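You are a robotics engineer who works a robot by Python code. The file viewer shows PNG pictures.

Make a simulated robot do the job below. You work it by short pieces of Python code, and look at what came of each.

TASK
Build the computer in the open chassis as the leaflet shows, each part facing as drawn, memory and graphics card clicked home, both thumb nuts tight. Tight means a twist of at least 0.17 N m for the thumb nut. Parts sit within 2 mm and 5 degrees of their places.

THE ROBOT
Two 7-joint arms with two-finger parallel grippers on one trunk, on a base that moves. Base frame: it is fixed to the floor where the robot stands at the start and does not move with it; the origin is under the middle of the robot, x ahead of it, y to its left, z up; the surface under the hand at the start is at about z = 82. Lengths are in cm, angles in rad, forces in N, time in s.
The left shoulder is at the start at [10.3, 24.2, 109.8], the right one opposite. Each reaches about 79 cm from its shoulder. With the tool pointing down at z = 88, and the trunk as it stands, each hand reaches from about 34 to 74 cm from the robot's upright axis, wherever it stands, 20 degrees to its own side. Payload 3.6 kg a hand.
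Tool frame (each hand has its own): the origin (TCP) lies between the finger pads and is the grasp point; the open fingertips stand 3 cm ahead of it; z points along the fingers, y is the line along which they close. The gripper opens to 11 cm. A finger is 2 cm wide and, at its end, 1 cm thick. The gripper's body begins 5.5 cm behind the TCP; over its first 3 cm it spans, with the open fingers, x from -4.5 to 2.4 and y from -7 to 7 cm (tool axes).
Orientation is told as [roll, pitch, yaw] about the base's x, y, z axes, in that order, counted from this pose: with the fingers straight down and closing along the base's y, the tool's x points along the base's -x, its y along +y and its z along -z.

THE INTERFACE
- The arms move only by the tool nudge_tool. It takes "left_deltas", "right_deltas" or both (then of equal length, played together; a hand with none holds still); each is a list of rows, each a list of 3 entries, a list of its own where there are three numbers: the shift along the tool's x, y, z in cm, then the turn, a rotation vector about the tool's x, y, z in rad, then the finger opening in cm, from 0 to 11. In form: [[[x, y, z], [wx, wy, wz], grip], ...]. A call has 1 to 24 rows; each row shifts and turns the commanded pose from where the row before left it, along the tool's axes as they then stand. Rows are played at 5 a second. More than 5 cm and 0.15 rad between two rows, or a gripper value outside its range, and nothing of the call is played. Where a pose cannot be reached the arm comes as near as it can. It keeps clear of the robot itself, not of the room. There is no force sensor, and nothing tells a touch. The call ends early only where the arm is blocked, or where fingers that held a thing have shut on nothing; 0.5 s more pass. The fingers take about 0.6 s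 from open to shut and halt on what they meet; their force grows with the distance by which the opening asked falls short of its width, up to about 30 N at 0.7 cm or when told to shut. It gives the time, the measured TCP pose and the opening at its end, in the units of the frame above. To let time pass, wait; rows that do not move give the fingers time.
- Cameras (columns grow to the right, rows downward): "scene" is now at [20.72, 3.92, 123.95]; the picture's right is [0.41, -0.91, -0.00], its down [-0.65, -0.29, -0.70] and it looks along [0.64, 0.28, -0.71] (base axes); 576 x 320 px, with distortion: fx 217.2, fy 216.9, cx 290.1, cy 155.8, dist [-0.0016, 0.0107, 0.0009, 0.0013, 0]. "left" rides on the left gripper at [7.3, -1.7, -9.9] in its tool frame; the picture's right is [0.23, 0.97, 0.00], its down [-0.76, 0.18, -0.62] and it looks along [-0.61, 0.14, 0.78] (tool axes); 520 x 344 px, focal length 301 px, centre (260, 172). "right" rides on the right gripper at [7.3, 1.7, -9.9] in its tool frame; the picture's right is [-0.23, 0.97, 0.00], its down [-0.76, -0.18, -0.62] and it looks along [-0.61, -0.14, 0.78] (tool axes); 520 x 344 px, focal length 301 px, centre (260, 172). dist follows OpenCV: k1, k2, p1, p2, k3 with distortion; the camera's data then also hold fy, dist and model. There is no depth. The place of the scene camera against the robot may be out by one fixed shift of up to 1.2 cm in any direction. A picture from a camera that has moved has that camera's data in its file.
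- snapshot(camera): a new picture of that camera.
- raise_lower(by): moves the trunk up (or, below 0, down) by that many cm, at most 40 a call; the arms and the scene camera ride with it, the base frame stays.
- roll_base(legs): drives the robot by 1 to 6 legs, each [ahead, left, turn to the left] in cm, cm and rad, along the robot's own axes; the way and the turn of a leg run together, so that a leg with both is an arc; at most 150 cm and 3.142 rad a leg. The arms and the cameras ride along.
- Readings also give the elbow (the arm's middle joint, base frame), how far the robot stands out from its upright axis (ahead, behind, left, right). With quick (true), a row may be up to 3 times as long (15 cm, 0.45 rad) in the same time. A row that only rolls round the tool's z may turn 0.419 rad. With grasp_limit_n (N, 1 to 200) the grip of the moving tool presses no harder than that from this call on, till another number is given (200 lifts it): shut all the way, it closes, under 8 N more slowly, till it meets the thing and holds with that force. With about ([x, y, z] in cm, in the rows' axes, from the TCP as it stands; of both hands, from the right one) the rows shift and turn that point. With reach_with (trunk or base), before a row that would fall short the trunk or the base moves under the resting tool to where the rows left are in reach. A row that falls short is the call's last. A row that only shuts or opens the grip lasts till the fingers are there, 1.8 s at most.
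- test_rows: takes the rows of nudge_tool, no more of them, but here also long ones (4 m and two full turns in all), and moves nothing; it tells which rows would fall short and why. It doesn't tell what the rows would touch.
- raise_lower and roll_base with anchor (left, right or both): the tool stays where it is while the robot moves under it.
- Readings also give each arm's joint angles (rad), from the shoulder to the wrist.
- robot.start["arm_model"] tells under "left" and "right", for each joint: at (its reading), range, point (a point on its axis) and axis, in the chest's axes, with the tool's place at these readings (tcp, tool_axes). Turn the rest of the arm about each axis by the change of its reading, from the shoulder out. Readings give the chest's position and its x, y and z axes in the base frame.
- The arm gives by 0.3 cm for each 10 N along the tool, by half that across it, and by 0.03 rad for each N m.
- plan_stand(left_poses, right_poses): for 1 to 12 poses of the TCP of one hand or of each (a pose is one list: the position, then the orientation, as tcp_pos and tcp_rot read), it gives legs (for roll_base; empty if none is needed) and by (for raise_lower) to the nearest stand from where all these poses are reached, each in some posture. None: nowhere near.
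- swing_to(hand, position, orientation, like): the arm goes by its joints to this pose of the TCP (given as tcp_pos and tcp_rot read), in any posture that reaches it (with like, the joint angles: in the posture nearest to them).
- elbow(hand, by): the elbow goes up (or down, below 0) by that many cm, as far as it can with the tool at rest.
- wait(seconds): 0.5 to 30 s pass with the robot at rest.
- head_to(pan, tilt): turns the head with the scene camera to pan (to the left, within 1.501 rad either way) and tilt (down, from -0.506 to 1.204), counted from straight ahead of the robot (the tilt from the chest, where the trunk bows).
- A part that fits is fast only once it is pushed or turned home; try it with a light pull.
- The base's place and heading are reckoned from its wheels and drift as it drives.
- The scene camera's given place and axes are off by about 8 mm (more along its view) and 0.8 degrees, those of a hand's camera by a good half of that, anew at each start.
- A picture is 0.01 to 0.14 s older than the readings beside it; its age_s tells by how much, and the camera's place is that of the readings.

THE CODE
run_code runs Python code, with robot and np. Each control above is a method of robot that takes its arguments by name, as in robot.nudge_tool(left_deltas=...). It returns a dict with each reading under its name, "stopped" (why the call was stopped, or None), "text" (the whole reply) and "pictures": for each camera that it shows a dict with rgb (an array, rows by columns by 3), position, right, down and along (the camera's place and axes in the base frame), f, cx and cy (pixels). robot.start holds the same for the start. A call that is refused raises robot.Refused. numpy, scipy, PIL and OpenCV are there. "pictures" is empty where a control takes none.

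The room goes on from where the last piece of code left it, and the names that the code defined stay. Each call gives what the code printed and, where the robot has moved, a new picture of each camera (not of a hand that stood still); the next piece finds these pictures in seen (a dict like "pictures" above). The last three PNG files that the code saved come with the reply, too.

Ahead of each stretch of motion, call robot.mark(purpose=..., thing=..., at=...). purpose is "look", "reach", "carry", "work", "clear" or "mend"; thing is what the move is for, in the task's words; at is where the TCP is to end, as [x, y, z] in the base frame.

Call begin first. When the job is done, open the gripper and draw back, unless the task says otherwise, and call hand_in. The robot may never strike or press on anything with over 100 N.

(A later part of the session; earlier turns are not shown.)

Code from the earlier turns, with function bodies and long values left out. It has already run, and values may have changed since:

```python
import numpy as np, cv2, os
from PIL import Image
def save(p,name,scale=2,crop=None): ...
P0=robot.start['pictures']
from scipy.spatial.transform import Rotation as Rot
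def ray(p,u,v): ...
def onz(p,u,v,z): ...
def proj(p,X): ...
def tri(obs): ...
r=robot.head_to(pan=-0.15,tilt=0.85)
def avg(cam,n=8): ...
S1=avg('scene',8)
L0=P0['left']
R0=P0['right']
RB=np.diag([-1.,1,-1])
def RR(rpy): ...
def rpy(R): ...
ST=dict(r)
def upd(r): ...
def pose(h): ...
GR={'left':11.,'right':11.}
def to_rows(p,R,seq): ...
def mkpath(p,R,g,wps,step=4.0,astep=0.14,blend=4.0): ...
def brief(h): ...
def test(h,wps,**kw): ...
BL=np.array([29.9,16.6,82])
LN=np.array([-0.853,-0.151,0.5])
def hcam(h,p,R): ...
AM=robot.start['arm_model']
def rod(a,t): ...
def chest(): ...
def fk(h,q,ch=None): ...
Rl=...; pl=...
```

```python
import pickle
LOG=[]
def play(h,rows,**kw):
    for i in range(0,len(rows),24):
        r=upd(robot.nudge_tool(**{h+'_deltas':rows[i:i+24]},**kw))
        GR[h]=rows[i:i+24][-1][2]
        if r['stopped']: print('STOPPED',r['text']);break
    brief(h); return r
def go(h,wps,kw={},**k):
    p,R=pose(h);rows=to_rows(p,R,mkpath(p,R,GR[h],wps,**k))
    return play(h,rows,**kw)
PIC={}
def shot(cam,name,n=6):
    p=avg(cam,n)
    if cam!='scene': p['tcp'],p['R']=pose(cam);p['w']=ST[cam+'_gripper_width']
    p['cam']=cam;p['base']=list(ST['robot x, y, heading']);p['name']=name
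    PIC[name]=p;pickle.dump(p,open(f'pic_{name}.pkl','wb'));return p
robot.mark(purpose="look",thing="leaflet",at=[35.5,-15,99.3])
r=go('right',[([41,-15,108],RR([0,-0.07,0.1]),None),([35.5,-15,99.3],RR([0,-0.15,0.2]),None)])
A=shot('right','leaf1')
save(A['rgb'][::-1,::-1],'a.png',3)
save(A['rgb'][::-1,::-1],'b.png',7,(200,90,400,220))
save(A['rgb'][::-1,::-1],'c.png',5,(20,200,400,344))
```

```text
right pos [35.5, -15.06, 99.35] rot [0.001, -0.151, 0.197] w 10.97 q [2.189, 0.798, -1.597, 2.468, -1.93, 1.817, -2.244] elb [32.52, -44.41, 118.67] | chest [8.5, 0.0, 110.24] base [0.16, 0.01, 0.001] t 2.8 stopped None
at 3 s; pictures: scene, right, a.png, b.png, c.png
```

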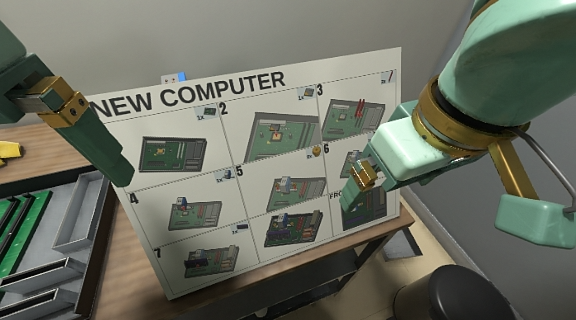

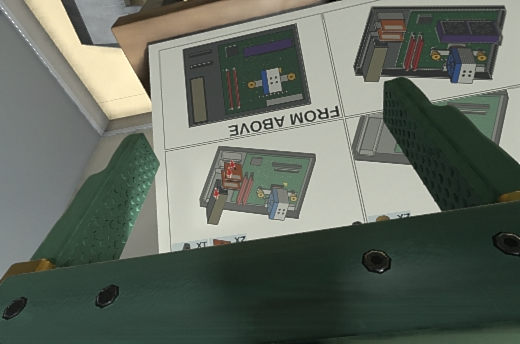

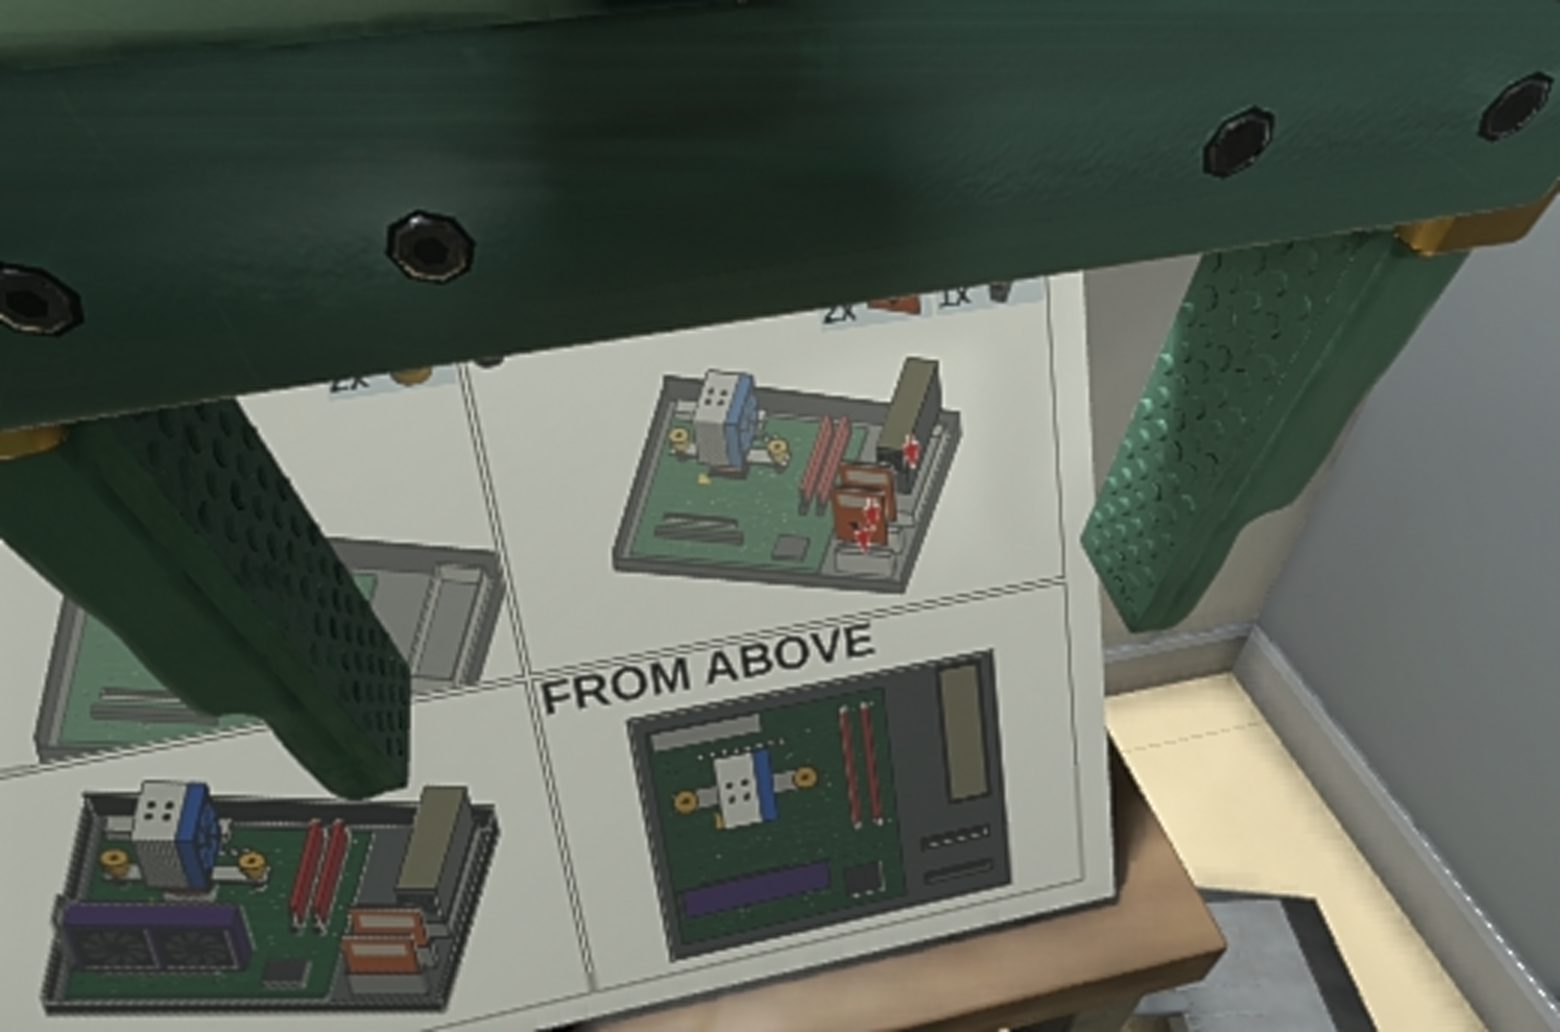

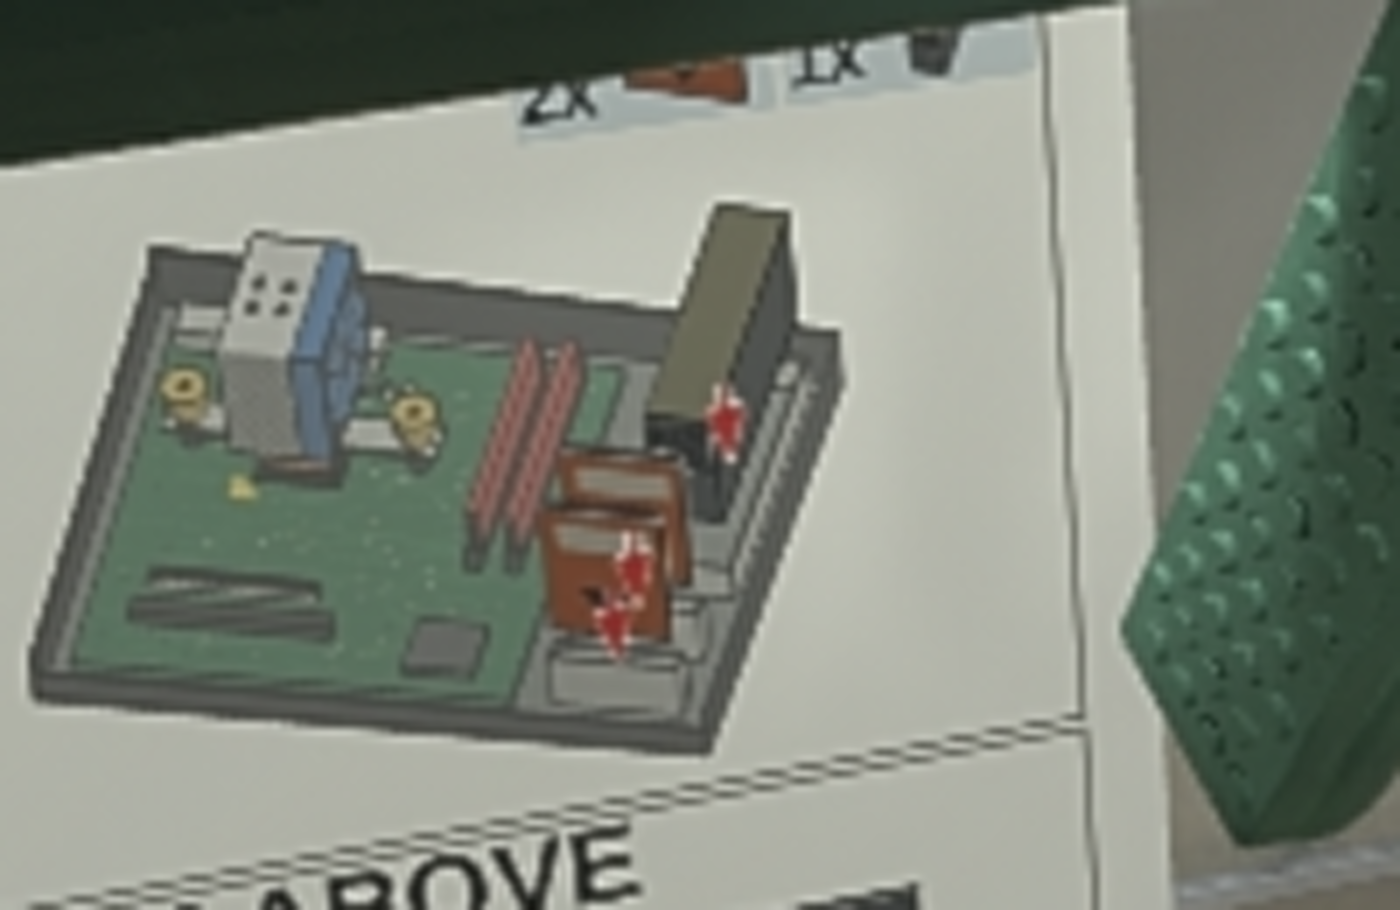

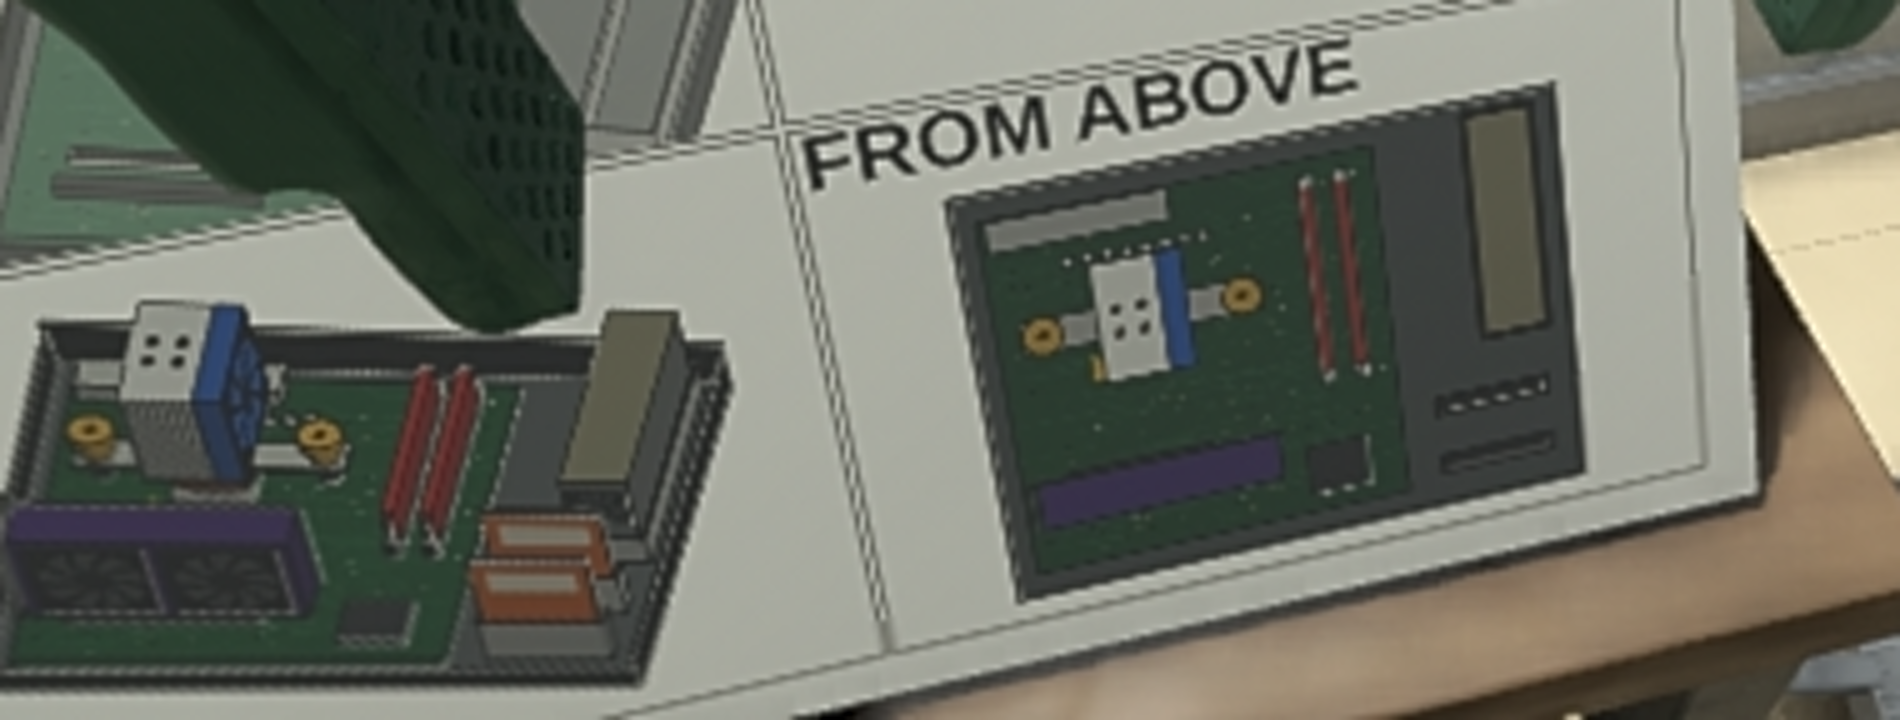

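```python
shot('left','l0')
robot.mark(purpose="look",thing="parts behind the leaflet",at=[35.5,-15,139.3])
r=upd(robot.raise_lower(by=40));print(r['text'])
A=shot('scene','s2');print({a:b for a,b in A.items() if 'rgb' not in a})
save(A,'a.png',3)
```

```text
time: 8.0
left_tcp_pos: [36.14, 19.55, 147.85]
left_tcp_rot: [-0.001, 0.001, 0.0]
left_gripper_width: 10.99
left_joint angles: [2.302, 0.775, -1.906, 1.965, 2.723, -1.906, 1.714]
left_elbow: [21.04, 43.72, 165.7]
right_tcp_pos: [35.26, -14.96, 139.07]
right_tcp_rot: [-0.002, -0.155, 0.197]
right_gripper_width: 10.97
right_joint angles: [1.967, 0.757, -1.731, 2.206, -1.96, 1.74, -2.443]
right_elbow: [25.24, -43.47, 159.18]
trunk travel left (down, up): [-61.6, 14.7]
robot x, y, heading: [0.16, 0.01, 0.001]
stands out: [41.8, 27.7, 51.1, 50.1]
chest position: [0.22, 0.0, 150.25]
chest axes: [[1.0, 0.0, -0.0057], [0.0, 1.0, -0.0001], [0.0057, 0.0001, 1.0]]
head pan, tilt: [-0.15, 0.848]
{'position': array([ 10.5 ,  -1.38, 163.99]), 'right': array([-0.149, -0.989,  0.   ]), 'down': array([-0.742,  0.112, -0.661]), 'along': array([ 0.654, -0.099, -0.75 ]), 'f': 217.2, 'cx': 290.1, 'cy': 155.8, 'fy': 216.9, 'dist': array([-0.002,  0.011,  0.001,  0.001,  0.   ]), 'model': 'radial', 'age_s': 0.032, 'cam': 'scene', 'base': [0.16, 0.01, 0.001], 'name': 's2'}
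at 8 s; pictures: scene, right, left, a.png
```

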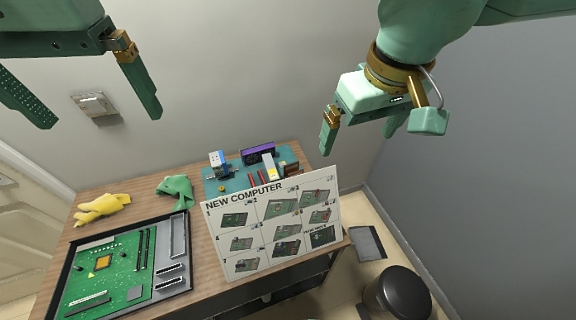

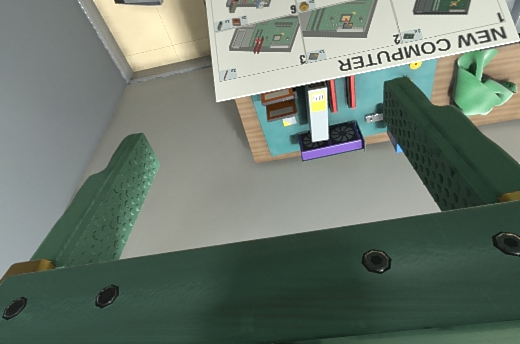

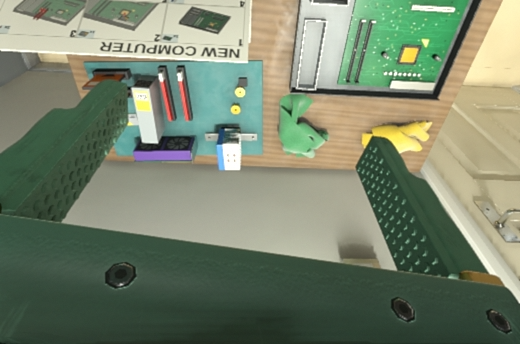

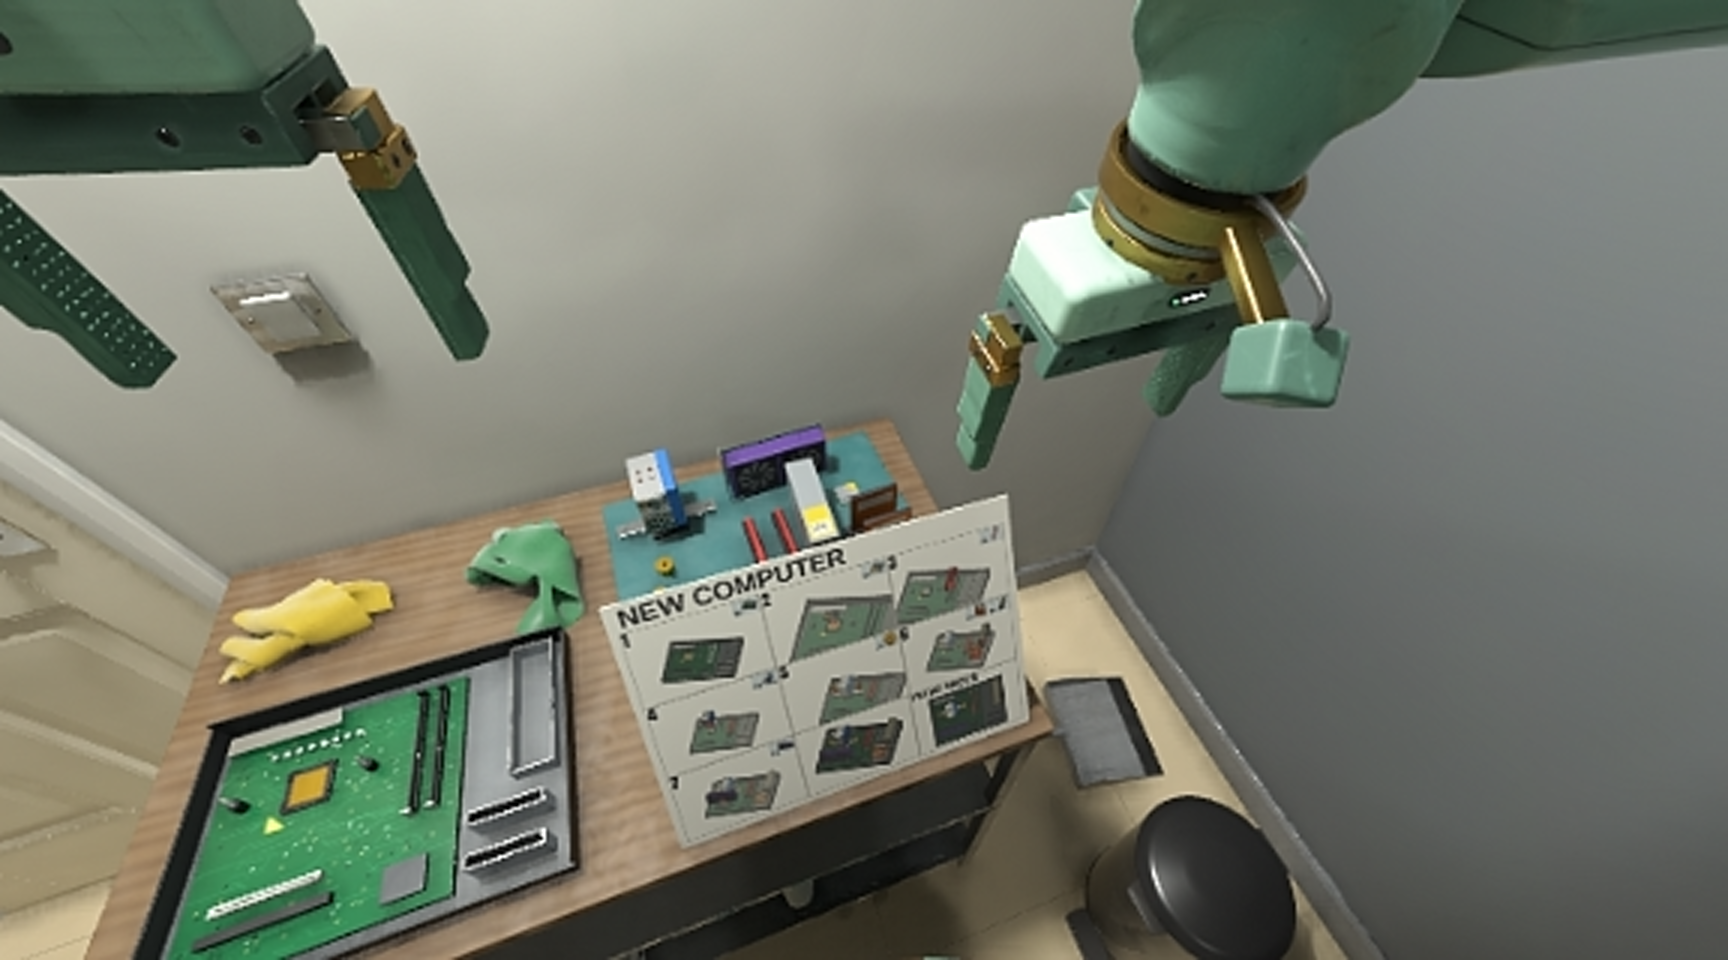

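```python
L=shot('left','l2');R_=shot('right','r2');S2=PIC['s2']
def show(p,name,crop=None,sc=None,flip=None,pts=None,lines=None,grid=True,gam=1.0):
    """enlarged crop with pixel ticks in ORIGINAL picture coordinates"""
    im=p['rgbf'] if 'rgbf' in p else p['rgb'].astype(float)
    H,W=im.shape[:2]
    if crop is None: crop=(0,0,W,H)
    x0,y0,x1,y1=[int(round(c)) for c in crop];x0=max(x0,0);y0=max(y0,0);x1=min(x1,W);y1=min(y1,H)
    if sc is None: sc=max(1,int(min(1300/(x1-x0),900/(y1-y0))))
    o=cv2.resize(np.ascontiguousarray(im[y0:y1,x0:x1]),None,fx=sc,fy=sc,interpolation=cv2.INTER_CUBIC)
    o=(255*(np.clip(o,0,255)/255)**gam).astype(np.uint8)
    f=lambda u,v:(int(round(((u-x0+.5)*sc-.5)*16)),int(round(((v-y0+.5)*sc-.5)*16)))
    if grid:
        st=5 if sc>=12 else 10 if sc>=5 else 20 if sc>=3 else 50
        for u in range((x0//st+1)*st,x1,st):
            a=f(u,0)[0]//16;cv2.line(o,(a,0),(a,8),(255,255,0),1);cv2.putText(o,str(u),(a-12,20),0,0.42,(255,0,255),1,cv2.LINE_AA)
            for v in range((y0//st+1)*st,y1,st): cv2.circle(o,(a,f(0,v)[1]//16),1,(255,0,255),-1)
        for v in range((y0//st+1)*st,y1,st):
            a=f(0,v)[1]//16;cv2.line(o,(0,a),(8,a),(255,255,0),1);cv2.putText(o,str(v),(10,a+4),0,0.42,(255,0,255),1,cv2.LINE_AA)
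    for l in (lines or []):
        col=(0,255,255)
        if isinstance(l,tuple): l,col=l
        q=np.clip(proj(p,l),-2000,2000)
        for a,b in zip(q[:-1],q[1:]): cv2.line(o,f(*a),f(*b),col,1,cv2.LINE_AA,4)
    if pts is not None:
        for a in np.clip(proj(p,pts),-2000,2000): cv2.circle(o,f(*a),48,(255,0,0),1,cv2.LINE_AA,4)
    if name: Image.fromarray(o).save(name)
    return o
show(L,'a.png',(70,40,280,180))
show(R_,'b.png',(230,45,450,175))
show(L,'c.png',(280,0,490,115));
```

```text
at 8 s; pictures: a.png, b.png, c.png
```

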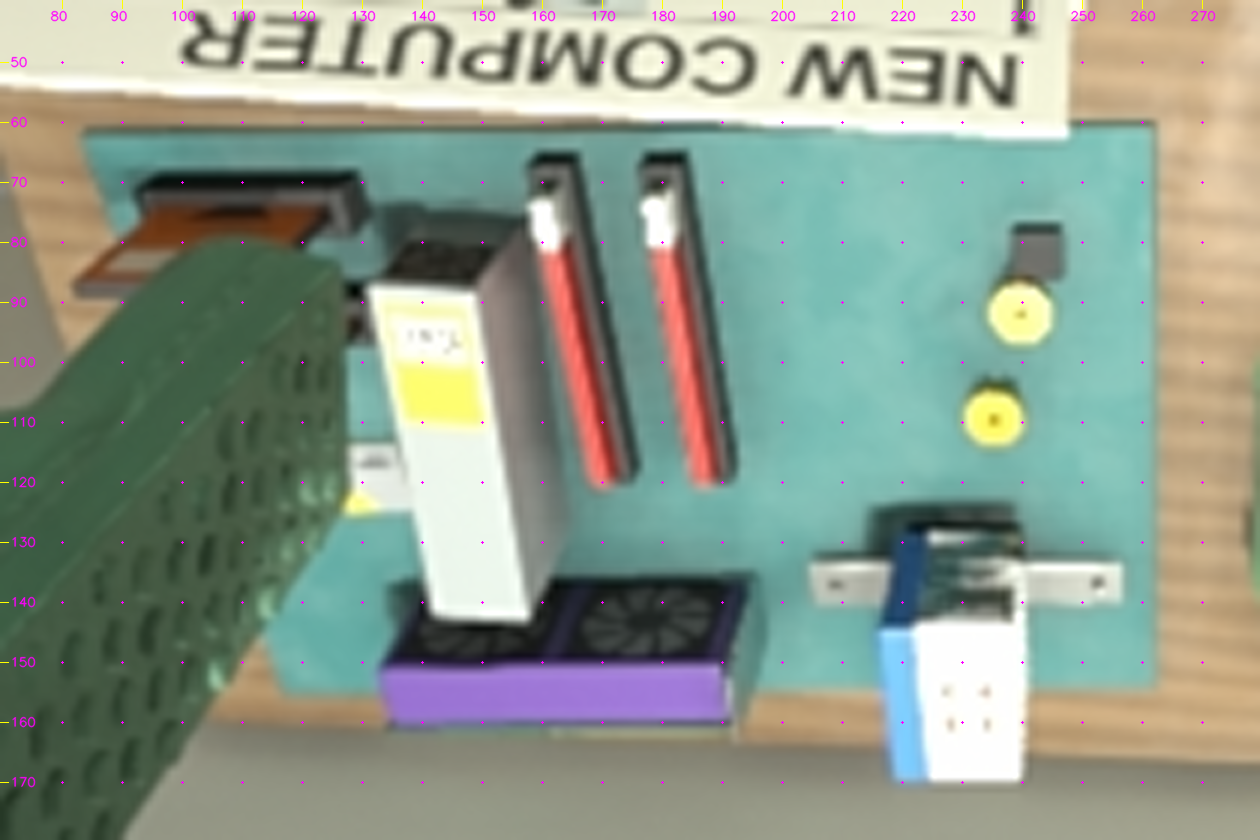

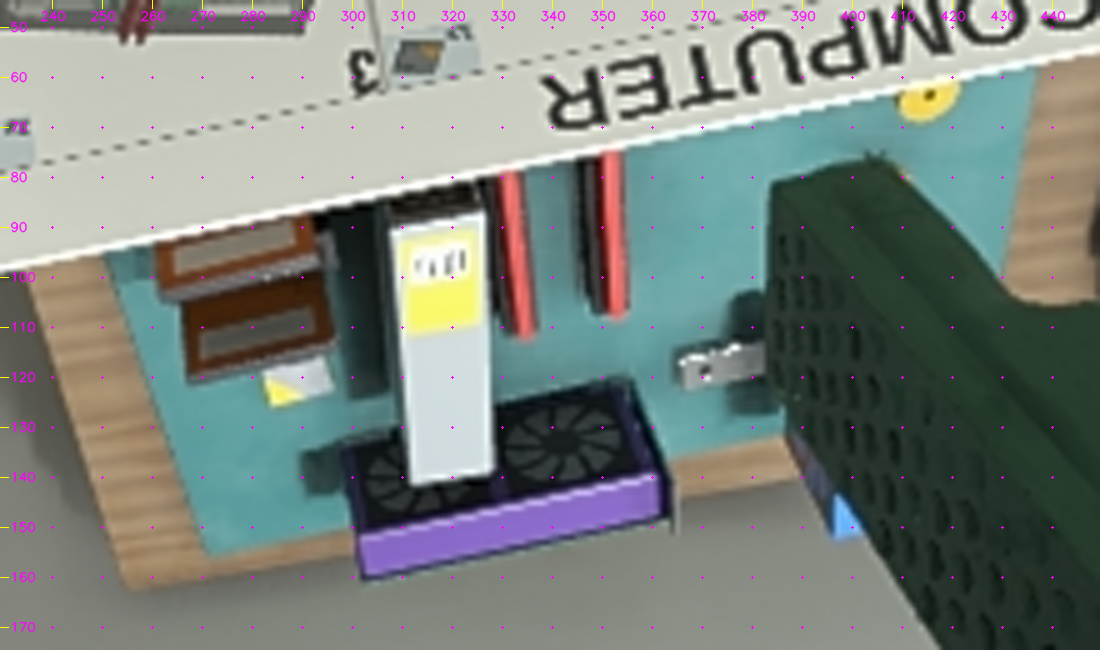

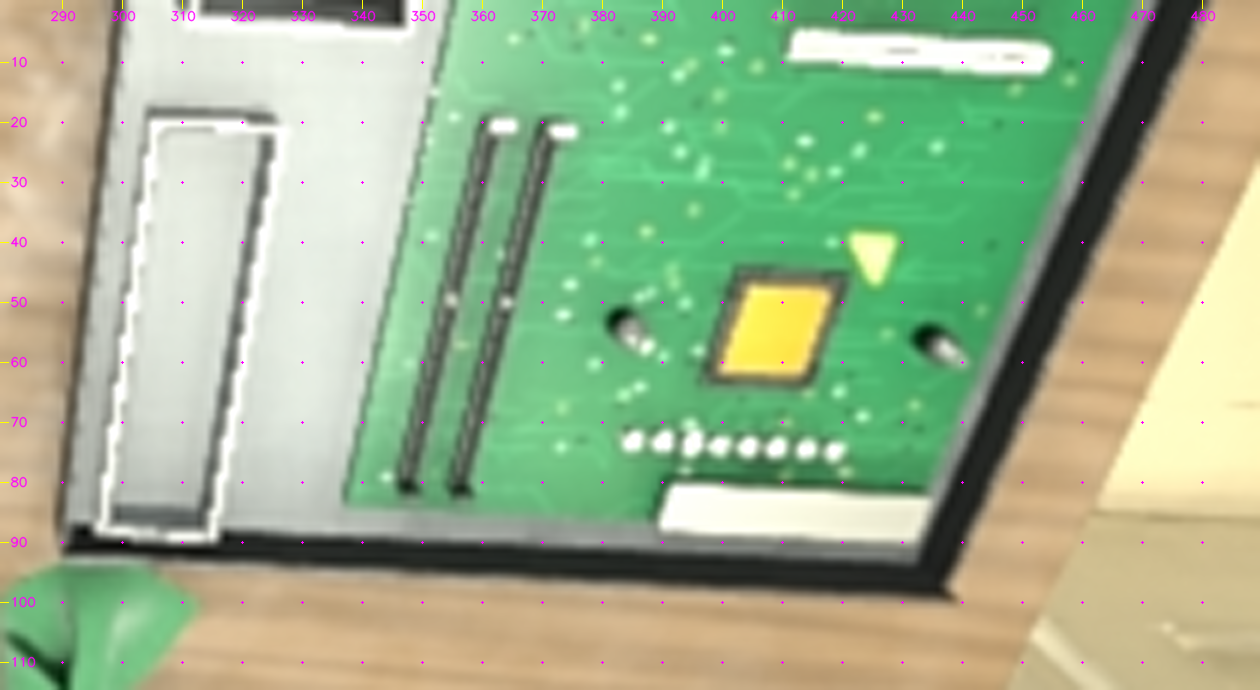

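```python
def T(n,*o):
    X,e=tri(o);print(n,X,[x.tolist() for x in e]);return X
T('psu top near-right',(L,131.3,87),(R_,307.8,90.5))
T('psu top near-left',(L,149,88.3),(R_,326,86.8))
T('psu top far-right',(L,141.7,142),(R_,311.7,141.5),(S2,786/3,465/3))
T('psu top far-left',(L,157.8,143),(R_,328.5,138.5),(S2,812/3,459/3))
T('gpu top near-right',(L,133.3,150.5),(R_,301.5,151.5),(S2,825/3,440/3))
T('gpu top near-left',(L,189.7,150.3),(R_,360.5,139.3),(S2,729/3,468/3))
T('cpu gold corner',(L,127.5,125),(R_,284.3,125.7))
T('cooler hole R',(L,209,137),(R_,370.5,118.5))
T('cooler top far right',(L,218.3,170),(R_,396.8,152.3),(S2,666/3,450/3))
T('nut1',(L,239.7,92),(R_,415.5,63.5))
T('nut2',(L,235.3,109.5),(S2,665/3,565/3))
T('mat far right',(L,117,155.5),(R_,271,155.5),(S2,866/3,431/3))
T('ram1 far',(L,170,121),(R_,334.5,112.5),(S2,747/3,518/3))
T('ram1 far',(L,170,121),(R_,334.5,112.5),(S2,778/3,511/3))
T('ram2 far',(L,187,120.7),(R_,353,108.3),(S2,747/3,518/3))
T('leaf TL',(L,247.7,62.7),(S2,600/3,607/3),(P0['scene'],790/3,272/3))
T('leaf TR',(R_,216.5,101.5),(S2,1007/3,494/3),(S1,1204/3,142/3))
T('leaf BL',(S2,684/3,847/3),(S1,505/3,902/3))
T('leaf BR',(S2,1029/3,721/3),(S1,1198/3,651/3))
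T('table FR',(S2,1052/3,727/3),(S1,1245/3,662/3))
T('drive1 top right',(L,82.5,88),(R_,261.7,104.5))
T('drive2 top right',(S2,896/3,484/3),(R_,267.3,120.5))
T('socket',(L,409,54.7),(S2,309/3,786/3),(P0['scene'],412/3,441/3))
T('socket',(S2,309/3,786/3),(P0['scene'],412/3,441/3))
for n,(u,v) in dict(tfl=(232,575),tfr=(890,420)).items():print(n,onz(S2,u/3,v/3,82))
for n,(u,v) in dict(corner=(1085,570),w=(1340,950),w2=(1020,590)).items():print(n,onz(S2,u/3,v/3,0))
T('bin top',(S2,1215/3,880/3),(S1,1410/3,915/3))
```

```text
psu top near-right [61.885 -4.214 92.664] [[0.3, -0.9], [-0.2, 1.1]]
psu top near-left [61.403 -0.397 92.38 ] [[0.4, -1.0], [-0.2, 1.2]]
psu top far-right [75.378 -0.831 93.308] [[4.6, -2.0], [5.4, -0.4], [4.9, -2.3]]
psu top far-left [75.122  0.46  93.28 ] [[-6.2, -2.9], [-5.9, 1.5], [-6.7, 0.5]]
gpu top near-right [79.8   -4.455 92.269] [[-0.0, -1.4], [-1.1, 0.6], [-0.8, -0.4]]
gpu top near-left [76.427  9.984 92.213] [[0.1, -1.3], [-0.8, 0.1], [-0.6, -0.7]]
cpu gold corner [77.108 -8.074 85.144] [[0.4, -0.9], [-0.2, 1.0]]
cooler hole R [75.435 14.163 85.833] [[0.4, -0.9], [-0.2, 1.0]]
cooler top far right [78.158 18.293 95.746] [[0.6, -2.0], [-0.8, 0.6], [-0.4, -0.9]]
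nut1 [59.988 19.991 86.952] [[0.3, -1.0], [-0.4, 1.2]]
nut2 [66.188 20.027 84.285] [[1.0, -1.1], [0.5, -0.8]]
mat far right [ 88.849 -11.931  84.125] [[0.2, -1.9], [-1.4, 0.9], [-1.0, -0.5]]
ram1 far [70.438  5.142 88.603] [[5.5, -2.2], [6.5, -0.9], [6.0, -3.0]]
ram1 far [71.468  3.651 87.428] [[0.4, -2.1], [-1.3, -0.1], [-0.8, -1.2]]
ram2 far [70.365  8.043 87.694] [[0.5, -1.6], [-0.8, 0.2], [-0.4, -0.8]]
leaf TL [ 45.727  19.615 107.818] [[-0.2, -0.2], [0.7, -0.7], [-1.8, 0.4]]
leaf TR [ 50.943 -21.55  110.633] [[-5.4, -1.9], [-1.4, 0.7], [-2.5, -3.0]]
leaf BL [29.202 16.246 83.751] [[-0.0, -0.1], [-0.0, 0.2]]
leaf BR [ 36.35  -24.585  84.819] [[-0.0, -0.0], [0.0, 0.0]]
table FR [ 35.216 -27.054  84.918] [[0.0, 0.0], [0.0, -0.0]]
drive1 top right [ 63.636 -14.044  94.462] [[0.4, -1.0], [-0.2, 1.1]]
drive2 top right [ 65.016 -13.016  97.642] [[-0.1, -0.3], [-0.1, -0.6]]
socket [42.482 57.885 84.48 ] [[2.6, -1.8], [1.9, -2.5], [-0.3, 0.8]]
socket [42.305 58.256 84.33 ] [[0.8, -1.6], [-1.6, 1.2]]
tfl [75.197 82.999 82.   ]
tfr [ 92.597 -17.32   82.   ]
corner [104.135 -79.353   0.   ]
w [ 11.206 -96.989   0.   ]
w2 [100.451 -58.442   0.   ]
bin top [ 22.827 -61.54   36.157] [[-0.1, -1.1], [0.4, 1.8]]
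at 8 s; pictures: none, as the robot has not moved
```

```python
robot.mark(purpose="look",thing="room for the base at the table",at=ST['right_tcp_pos'])
r=upd(robot.head_to(pan=0.75,tilt=1.2))
S3=shot('scene','s3');show(S3,'a.png',sc=3,gam=0.7);print(S3['position'],S3['along'])
```

```text
[  5.98   4.37 161.17] [ 0.264  0.247 -0.932]
at 10 s; pictures: scene, a.png
```

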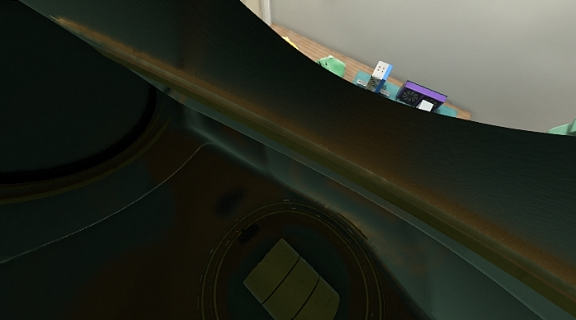

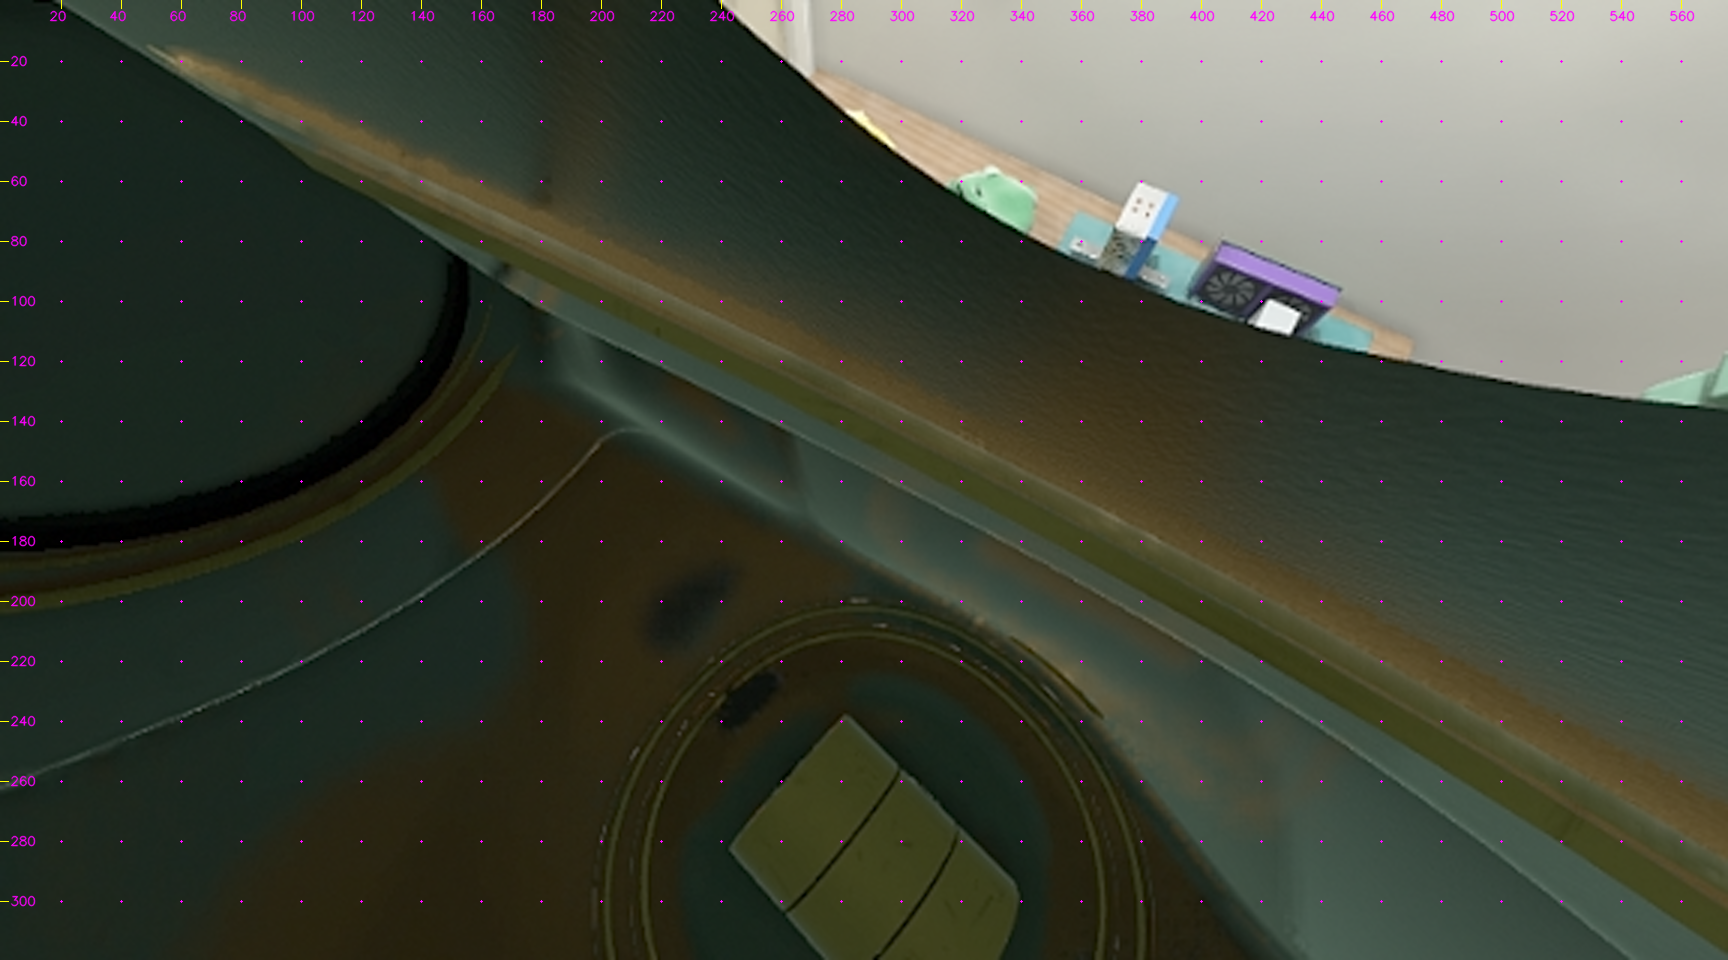

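```python
r=upd(robot.head_to(pan=0.75,tilt=0.93))
S3=shot('scene','s3');show(S3,'a.png',sc=3,gam=0.7);print(S3['position'],S3['along'])
show(S2,'b.png',(180,220,470,320),gam=0.6);
```

```text
[  7.67   5.95 163.2 ] [ 0.435  0.407 -0.803]
at 11 s; pictures: scene, a.png, b.png
```

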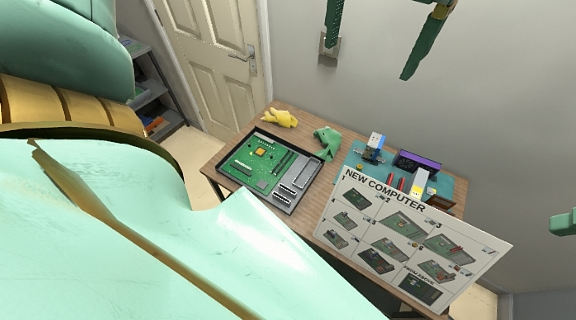

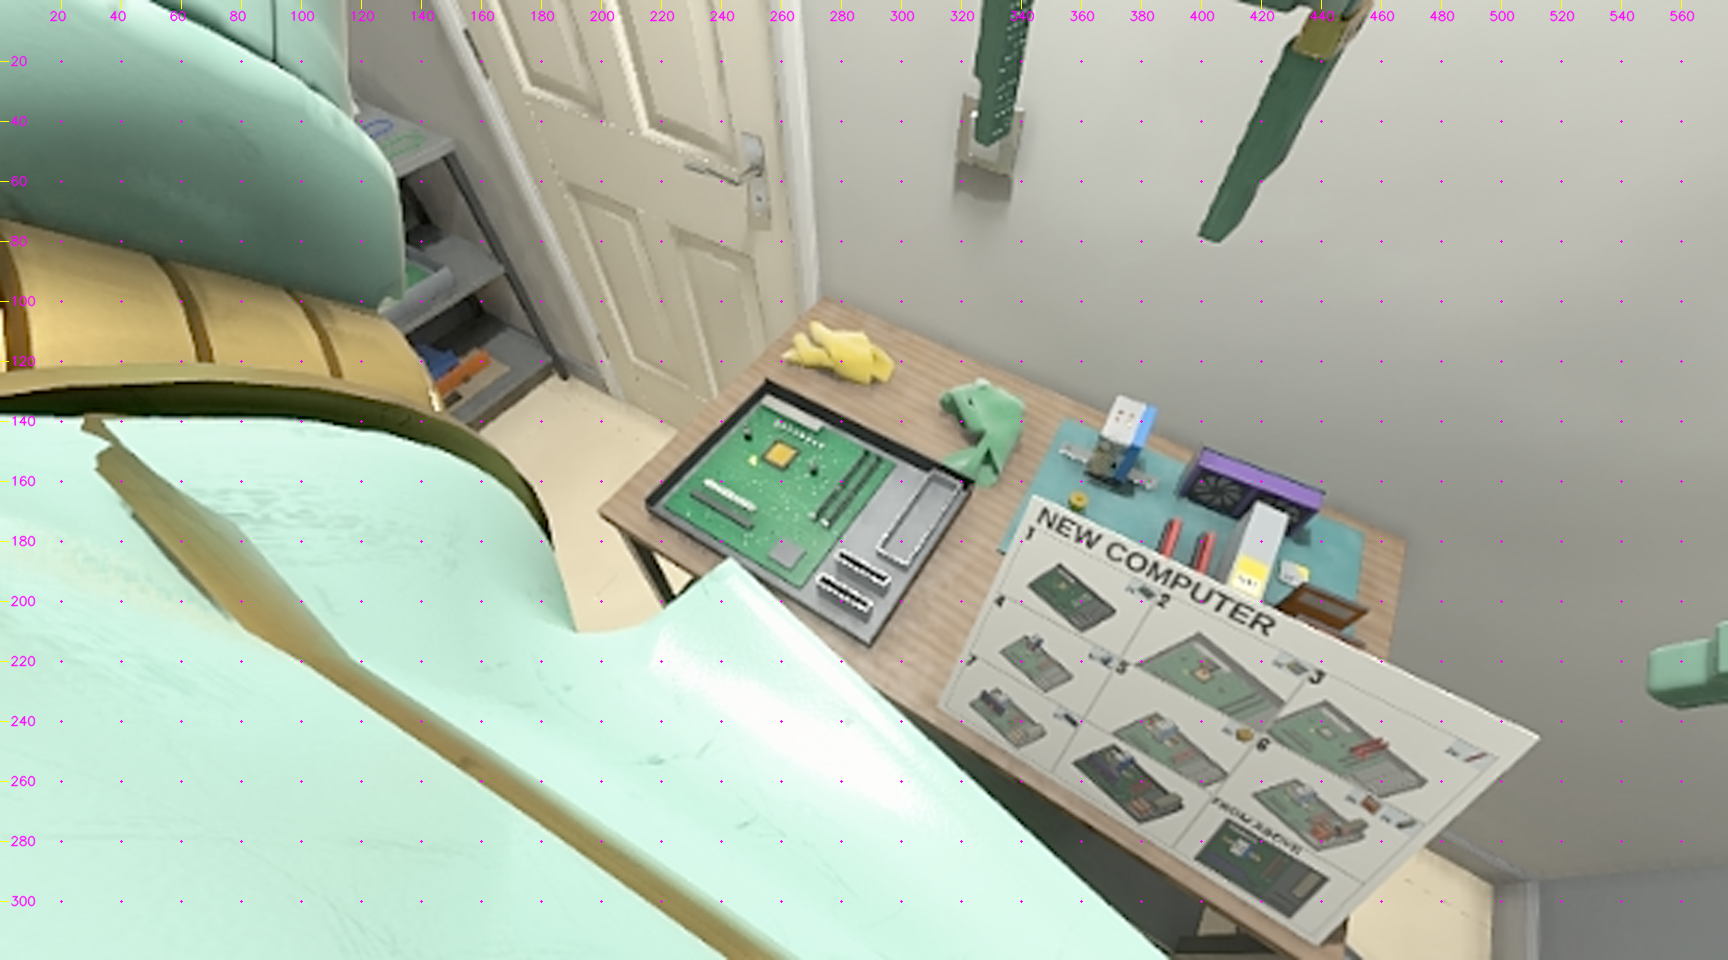

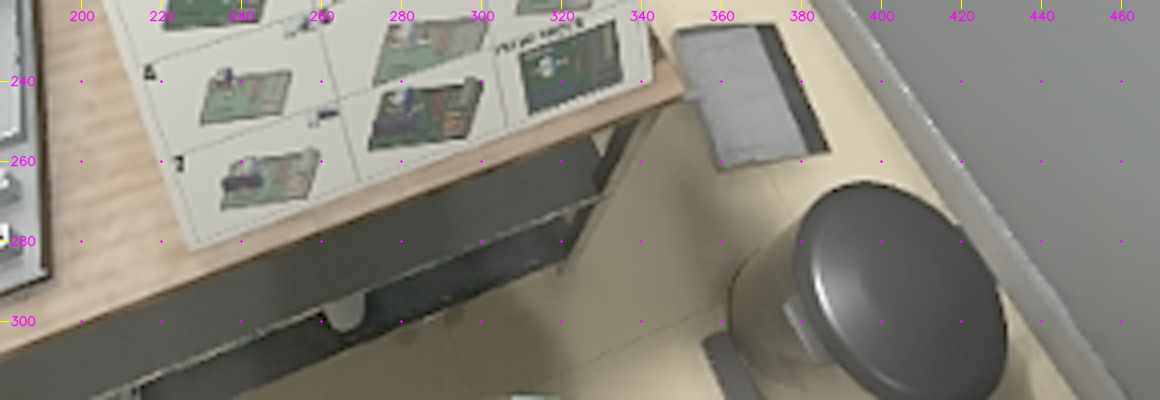

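```python
TH=np.radians(13);EU=np.array([np.cos(TH),np.sin(TH),0]);EV=np.array([-np.sin(TH),np.cos(TH),0]);EZ=np.array([0,0,1.])
def uv(X): X=np.array(X,float);return np.stack([X@EU,X@EV,X[...,2]],-1)
def xyz(u,v,z): return EU*u+EV*v+EZ*z
print('leg',uv(onz(S2,320,288,0)),uv(onz(S1,1003/3,890/3,0)),uv(onz(P0['scene'],500/3,897/3,0)))
print('table FL',uv(onz(S3,199,169.5,82.5)),'BL',uv(onz(S3,275,99,82.5)),'BR',uv(onz(S3,468,179.5,82.5)),uv(onz(R_,255,163,82.5)),uv(onz(L,270,166,82.5)),uv(onz(S2,890/3,420/3,82.5)))
print('switch',uv(T('sw',(S3,320.5,31),(S2,212/3,287/3))))
print('wall base',uv(onz(R_,131,80,0)),uv(onz(R_,208,66,0)),uv(onz(PIC['leaf1'],110,120,0)),uv(onz(PIC['leaf1'],150,113,0)))
print('shelf',uv(onz(S3,188,126,0)),uv(onz(S3,155,146,0)),'door',uv(onz(S3,224,143,0)))
print('leafTL',uv([45.7,19.6,107.8]),uv(onz(L,247.7,62.7,108)),uv(onz(L,0,49.5,108)),uv(onz(R_,216.5,101.5,108)),uv(onz(R0,551/3,698/3,108)),uv(T('TR',(R_,216.5,101.5),(R0,551/3,698/3))))
print('mat corner',uv(T('mc',(L,262.3,60.7),(L0,265,153.7))))
print('psu tray corner',uv(T('mc',(L,305,20.7),(L0,1046/3,295/3))))
m=AM['right']
for q4 in (0.035,0.2,0.4,0.6,0.8,1.0,1.5,2.0,2.5):
    q=m['at'].copy();q[3]=q4;p,R,pts,ax=fk('right',q);print(q4,np.linalg.norm(pts[5]-pts[1]),np.linalg.norm(pts[3]-pts[1]),np.linalg.norm(pts[5]-pts[3]))
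for z in (86,100,115,130):
  for x in (66,70,74,78,82):
    print(z,x,robot.plan_stand(right_poses=[[x,-24,z,0,0,0.3]])['text'].replace('\n',' '))
```

```text
leg [ 29.895 -32.567   0.   ] [ 29.517 -32.572   0.   ] [33.793 62.589  0.   ]
table FL [33.858 65.182 82.5  ] BL [91.436 61.971 82.5  ] BR [ 87.64  -37.654  82.5  ] [ 86.92  -36.893  82.5  ] [89.68  14.137 82.5  ] [ 85.862 -37.498  82.5  ]
sw [ 76.495  55.16  126.744] [[0.0, -0.2], [0.1, 0.2]]
switch [ 86.943  36.538 126.744]
wall base [  88.324 -104.305    0.   ] [ 91.961 -61.83    0.   ] [  84.486 -100.624   -0.   ] [ 85.906 -82.294  -0.   ]
shelf [ 93.691 176.419   0.   ] [ 58.19  184.083   0.   ] door [ 94.596 128.612   0.   ]
TR [ 52.458 -21.071 108.936] [[0.1, 0.1], [-0.2, -0.2]]
leafTL [ 48.938   8.817 107.8  ] [ 48.935   8.866 108.   ] [ 46.932 -30.709 108.   ] [ 46.934 -32.62  108.   ] [ 47.231 -33.143 108.   ] [ 46.373 -32.332 108.936]
mc [52.732 24.004 83.071] [[0.2, -0.0], [-0.4, 0.0]]
mat corner [56.781 11.527 83.071]
mc [41.222 30.896 85.941] [[0.6, -0.4], [-1.2, 0.8]]
psu tray corner [47.116 20.831 85.941]
0.035 60.09092764874413 31.339290575413298 28.94192800261262
0.2 60.281024793599336 31.339290575413298 28.94199922254438
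0.4 59.962645341501826 31.339290575413298 28.942067359308965
0.6 59.046096036641735 31.339290575413298 28.94210557677505
0.8 57.54057805129256 31.339290575413298 28.942107841815492
1.0 55.461215081250124 31.339290575413298 28.942073797295315
1.5 47.90313415616956 31.339290575413298 28.941876738608126
2.0 37.37907856169268 31.339290575413298 28.941680714125184
2.5 24.559167352604682 31.339290575413298 28.94166595242642
86 66 legs: [[0.0, 0.0, 0.262]] by: -50.0
86 70 legs: [[0.0, 0.0, 0.262]] by: -60.0
86 74 legs: [[7.5, -15.0, 0.0], [0.0, 0.0, 0.262]] by: -50.0
86 78 legs: [[7.5, -15.0, 0.0], [0.0, 0.0, 0.524]] by: -50.0
86 82 legs: [[7.5, -15.0, 0.0], [0.0, 0.0, 0.524]] by: -50.0
100 66 legs: [[0.0, 0.0, 0.524]] by: -30.0
100 70 legs: [[7.5, -15.0, 0.0], [0.0, 0.0, 0.262]] by: -40.0
100 74 legs: [[7.5, -15.0, 0.0], [0.0, 0.0, 0.524]] by: -40.0
100 78 legs: [[7.5, -15.0, 0.0], [0.0, 0.0, 1.047]] by: -20.0
100 82 legs: [[7.5, -15.0, 0.0], [0.0, 0.0, 1.047]] by: -40.0
115 66 legs: [[7.5, -15.0, 0.0], [0.0, 0.0, 0.524]] by: 0.0
115 70 legs: [[7.5, -15.0, 0.0], [0.0, 0.0, 0.524]] by: -20.0
115 74 legs: [[7.5, -15.0, 0.0], [0.0, 0.0, 1.047]] by: 0.0
115 78 legs: [[7.5, -15.0, 0.0], [0.0, 0.0, 1.047]] by: -10.0
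115 82 legs: [[7.5, -15.0, 0.0], [0.0, 0.0, 1.047]] by: -20.0
130 66 legs: [[7.5, -15.0, 0.0], [0.0, 0.0, 0.524]] by: 0.0
130 70 legs: [[0.0, -7.5, 0.0], [0.0, 0.0, 1.047]] by: 0.0
130 74 legs: [[7.5, -15.0, 0.0], [0.0, 0.0, 1.047]] by: 0.0
130 78 legs: [[7.5, -15.0, 0.0], [0.0, 0.0, 1.047]] by: 0.0
130 82 legs: [[7.5, -15.0, 0.0], [0.0, 0.0, 1.047]] by: 0.0
at 11 s; pictures: scene
```

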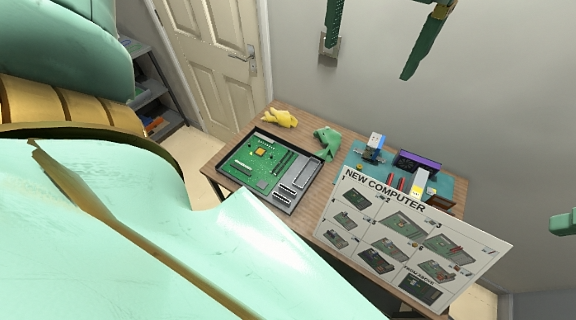

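```python
def jac(h,q,ch):
    p,R,pts,ax=fk(h,q,ch);return p,R,pts,np.vstack([np.cross(ax,p-pts).T/100,ax.T])
def ikstep(h,q,ch,pt,Rt,it=8,k0=0,q0=None):
    q=np.array(q,float);lo,hi=AM[h]['range'].T
    for _ in range(it):
        p,R,pts,J=jac(h,q,ch);e=np.r_[(pt-p)/100,Rot.from_matrix(Rt@R.T).as_rotvec()]
        free=np.ones(7,bool)
        for _2 in range(3):
            Jf=J*free;Jp=Jf.T@np.linalg.inv(Jf@Jf.T+1e-4*np.eye(6));dq=Jp@e
            if k0: dq+=(np.eye(7)-Jp@Jf)@((q0-q)*free)*k0
            bad=((q+dq>hi)|(q+dq<lo))&free
            if not bad.any():break
            free&=~bad
        dq*=min(1,0.3/(np.abs(dq).max()+1e-9));q=np.clip(q+dq,lo,hi)
    p,R,pts,J=jac(h,q,ch);return q,np.linalg.norm(pt-p)+10*Rot.from_matrix(Rt@R.T).magnitude(),pts
s0=robot.start;ch0=(np.array(s0['chest position']),np.array(s0['chest axes']).T)
q=np.array(s0['right_joint angles'])
for P,Q,g in mkpath(np.array(s0['right_tcp_pos']),RR(s0['right_tcp_rot']),11,[([41,-15,108],RR([0,-0.07,0.1]),None),([35.5,-15,99.3],RR([0,-0.15,0.2]),None)],step=0.5):
    q,e,pts=ikstep('right',q,ch0,P,Q)
print(q,pts[3],'real [2.189, 0.798, -1.597, 2.468, -1.93, 1.817, -2.244]')
def mkch(x,y,hd,z,pit=None):
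    if pit is None: pit=max(0,0.236*(150-z)/40)
    Rz=rod([0,0,1],hd);return np.array([x,y,0])+Rz@[36*np.sin(pit),0,z],Rz@rod([0,1,0],pit)
for h,q,real in(('right',[2.189, 0.798, -1.597, 2.468, -1.93, 1.817, -2.244],ST['right_joint angles']),('left',s0['left_joint angles'],ST['left_joint angles'])):
    p,R,_,_=fk(h,q,ch0)
    for dz in np.arange(1,41): q,e,pts=ikstep(h,q,mkch(0.1,0,0,110.24+dz),p+[0,0,dz],R)
    print(h,q,real)
```

```text
[ 2.187  0.798 -1.597  2.472 -1.931  1.815 -2.241] [ 32.577 -44.505 118.602] real [2.189, 0.798, -1.597, 2.468, -1.93, 1.817, -2.244]
right [ 1.985  0.751 -1.755  2.183 -1.932  1.72  -2.459] [1.969, 0.757, -1.73, 2.203, -1.958, 1.74, -2.447]
left [ 2.115  0.801 -1.679  1.954  2.739 -2.089  1.871] [2.304, 0.775, -1.906, 1.962, 2.724, -1.908, 1.712]
at 11 s; pictures: none, as the robot has not moved
```

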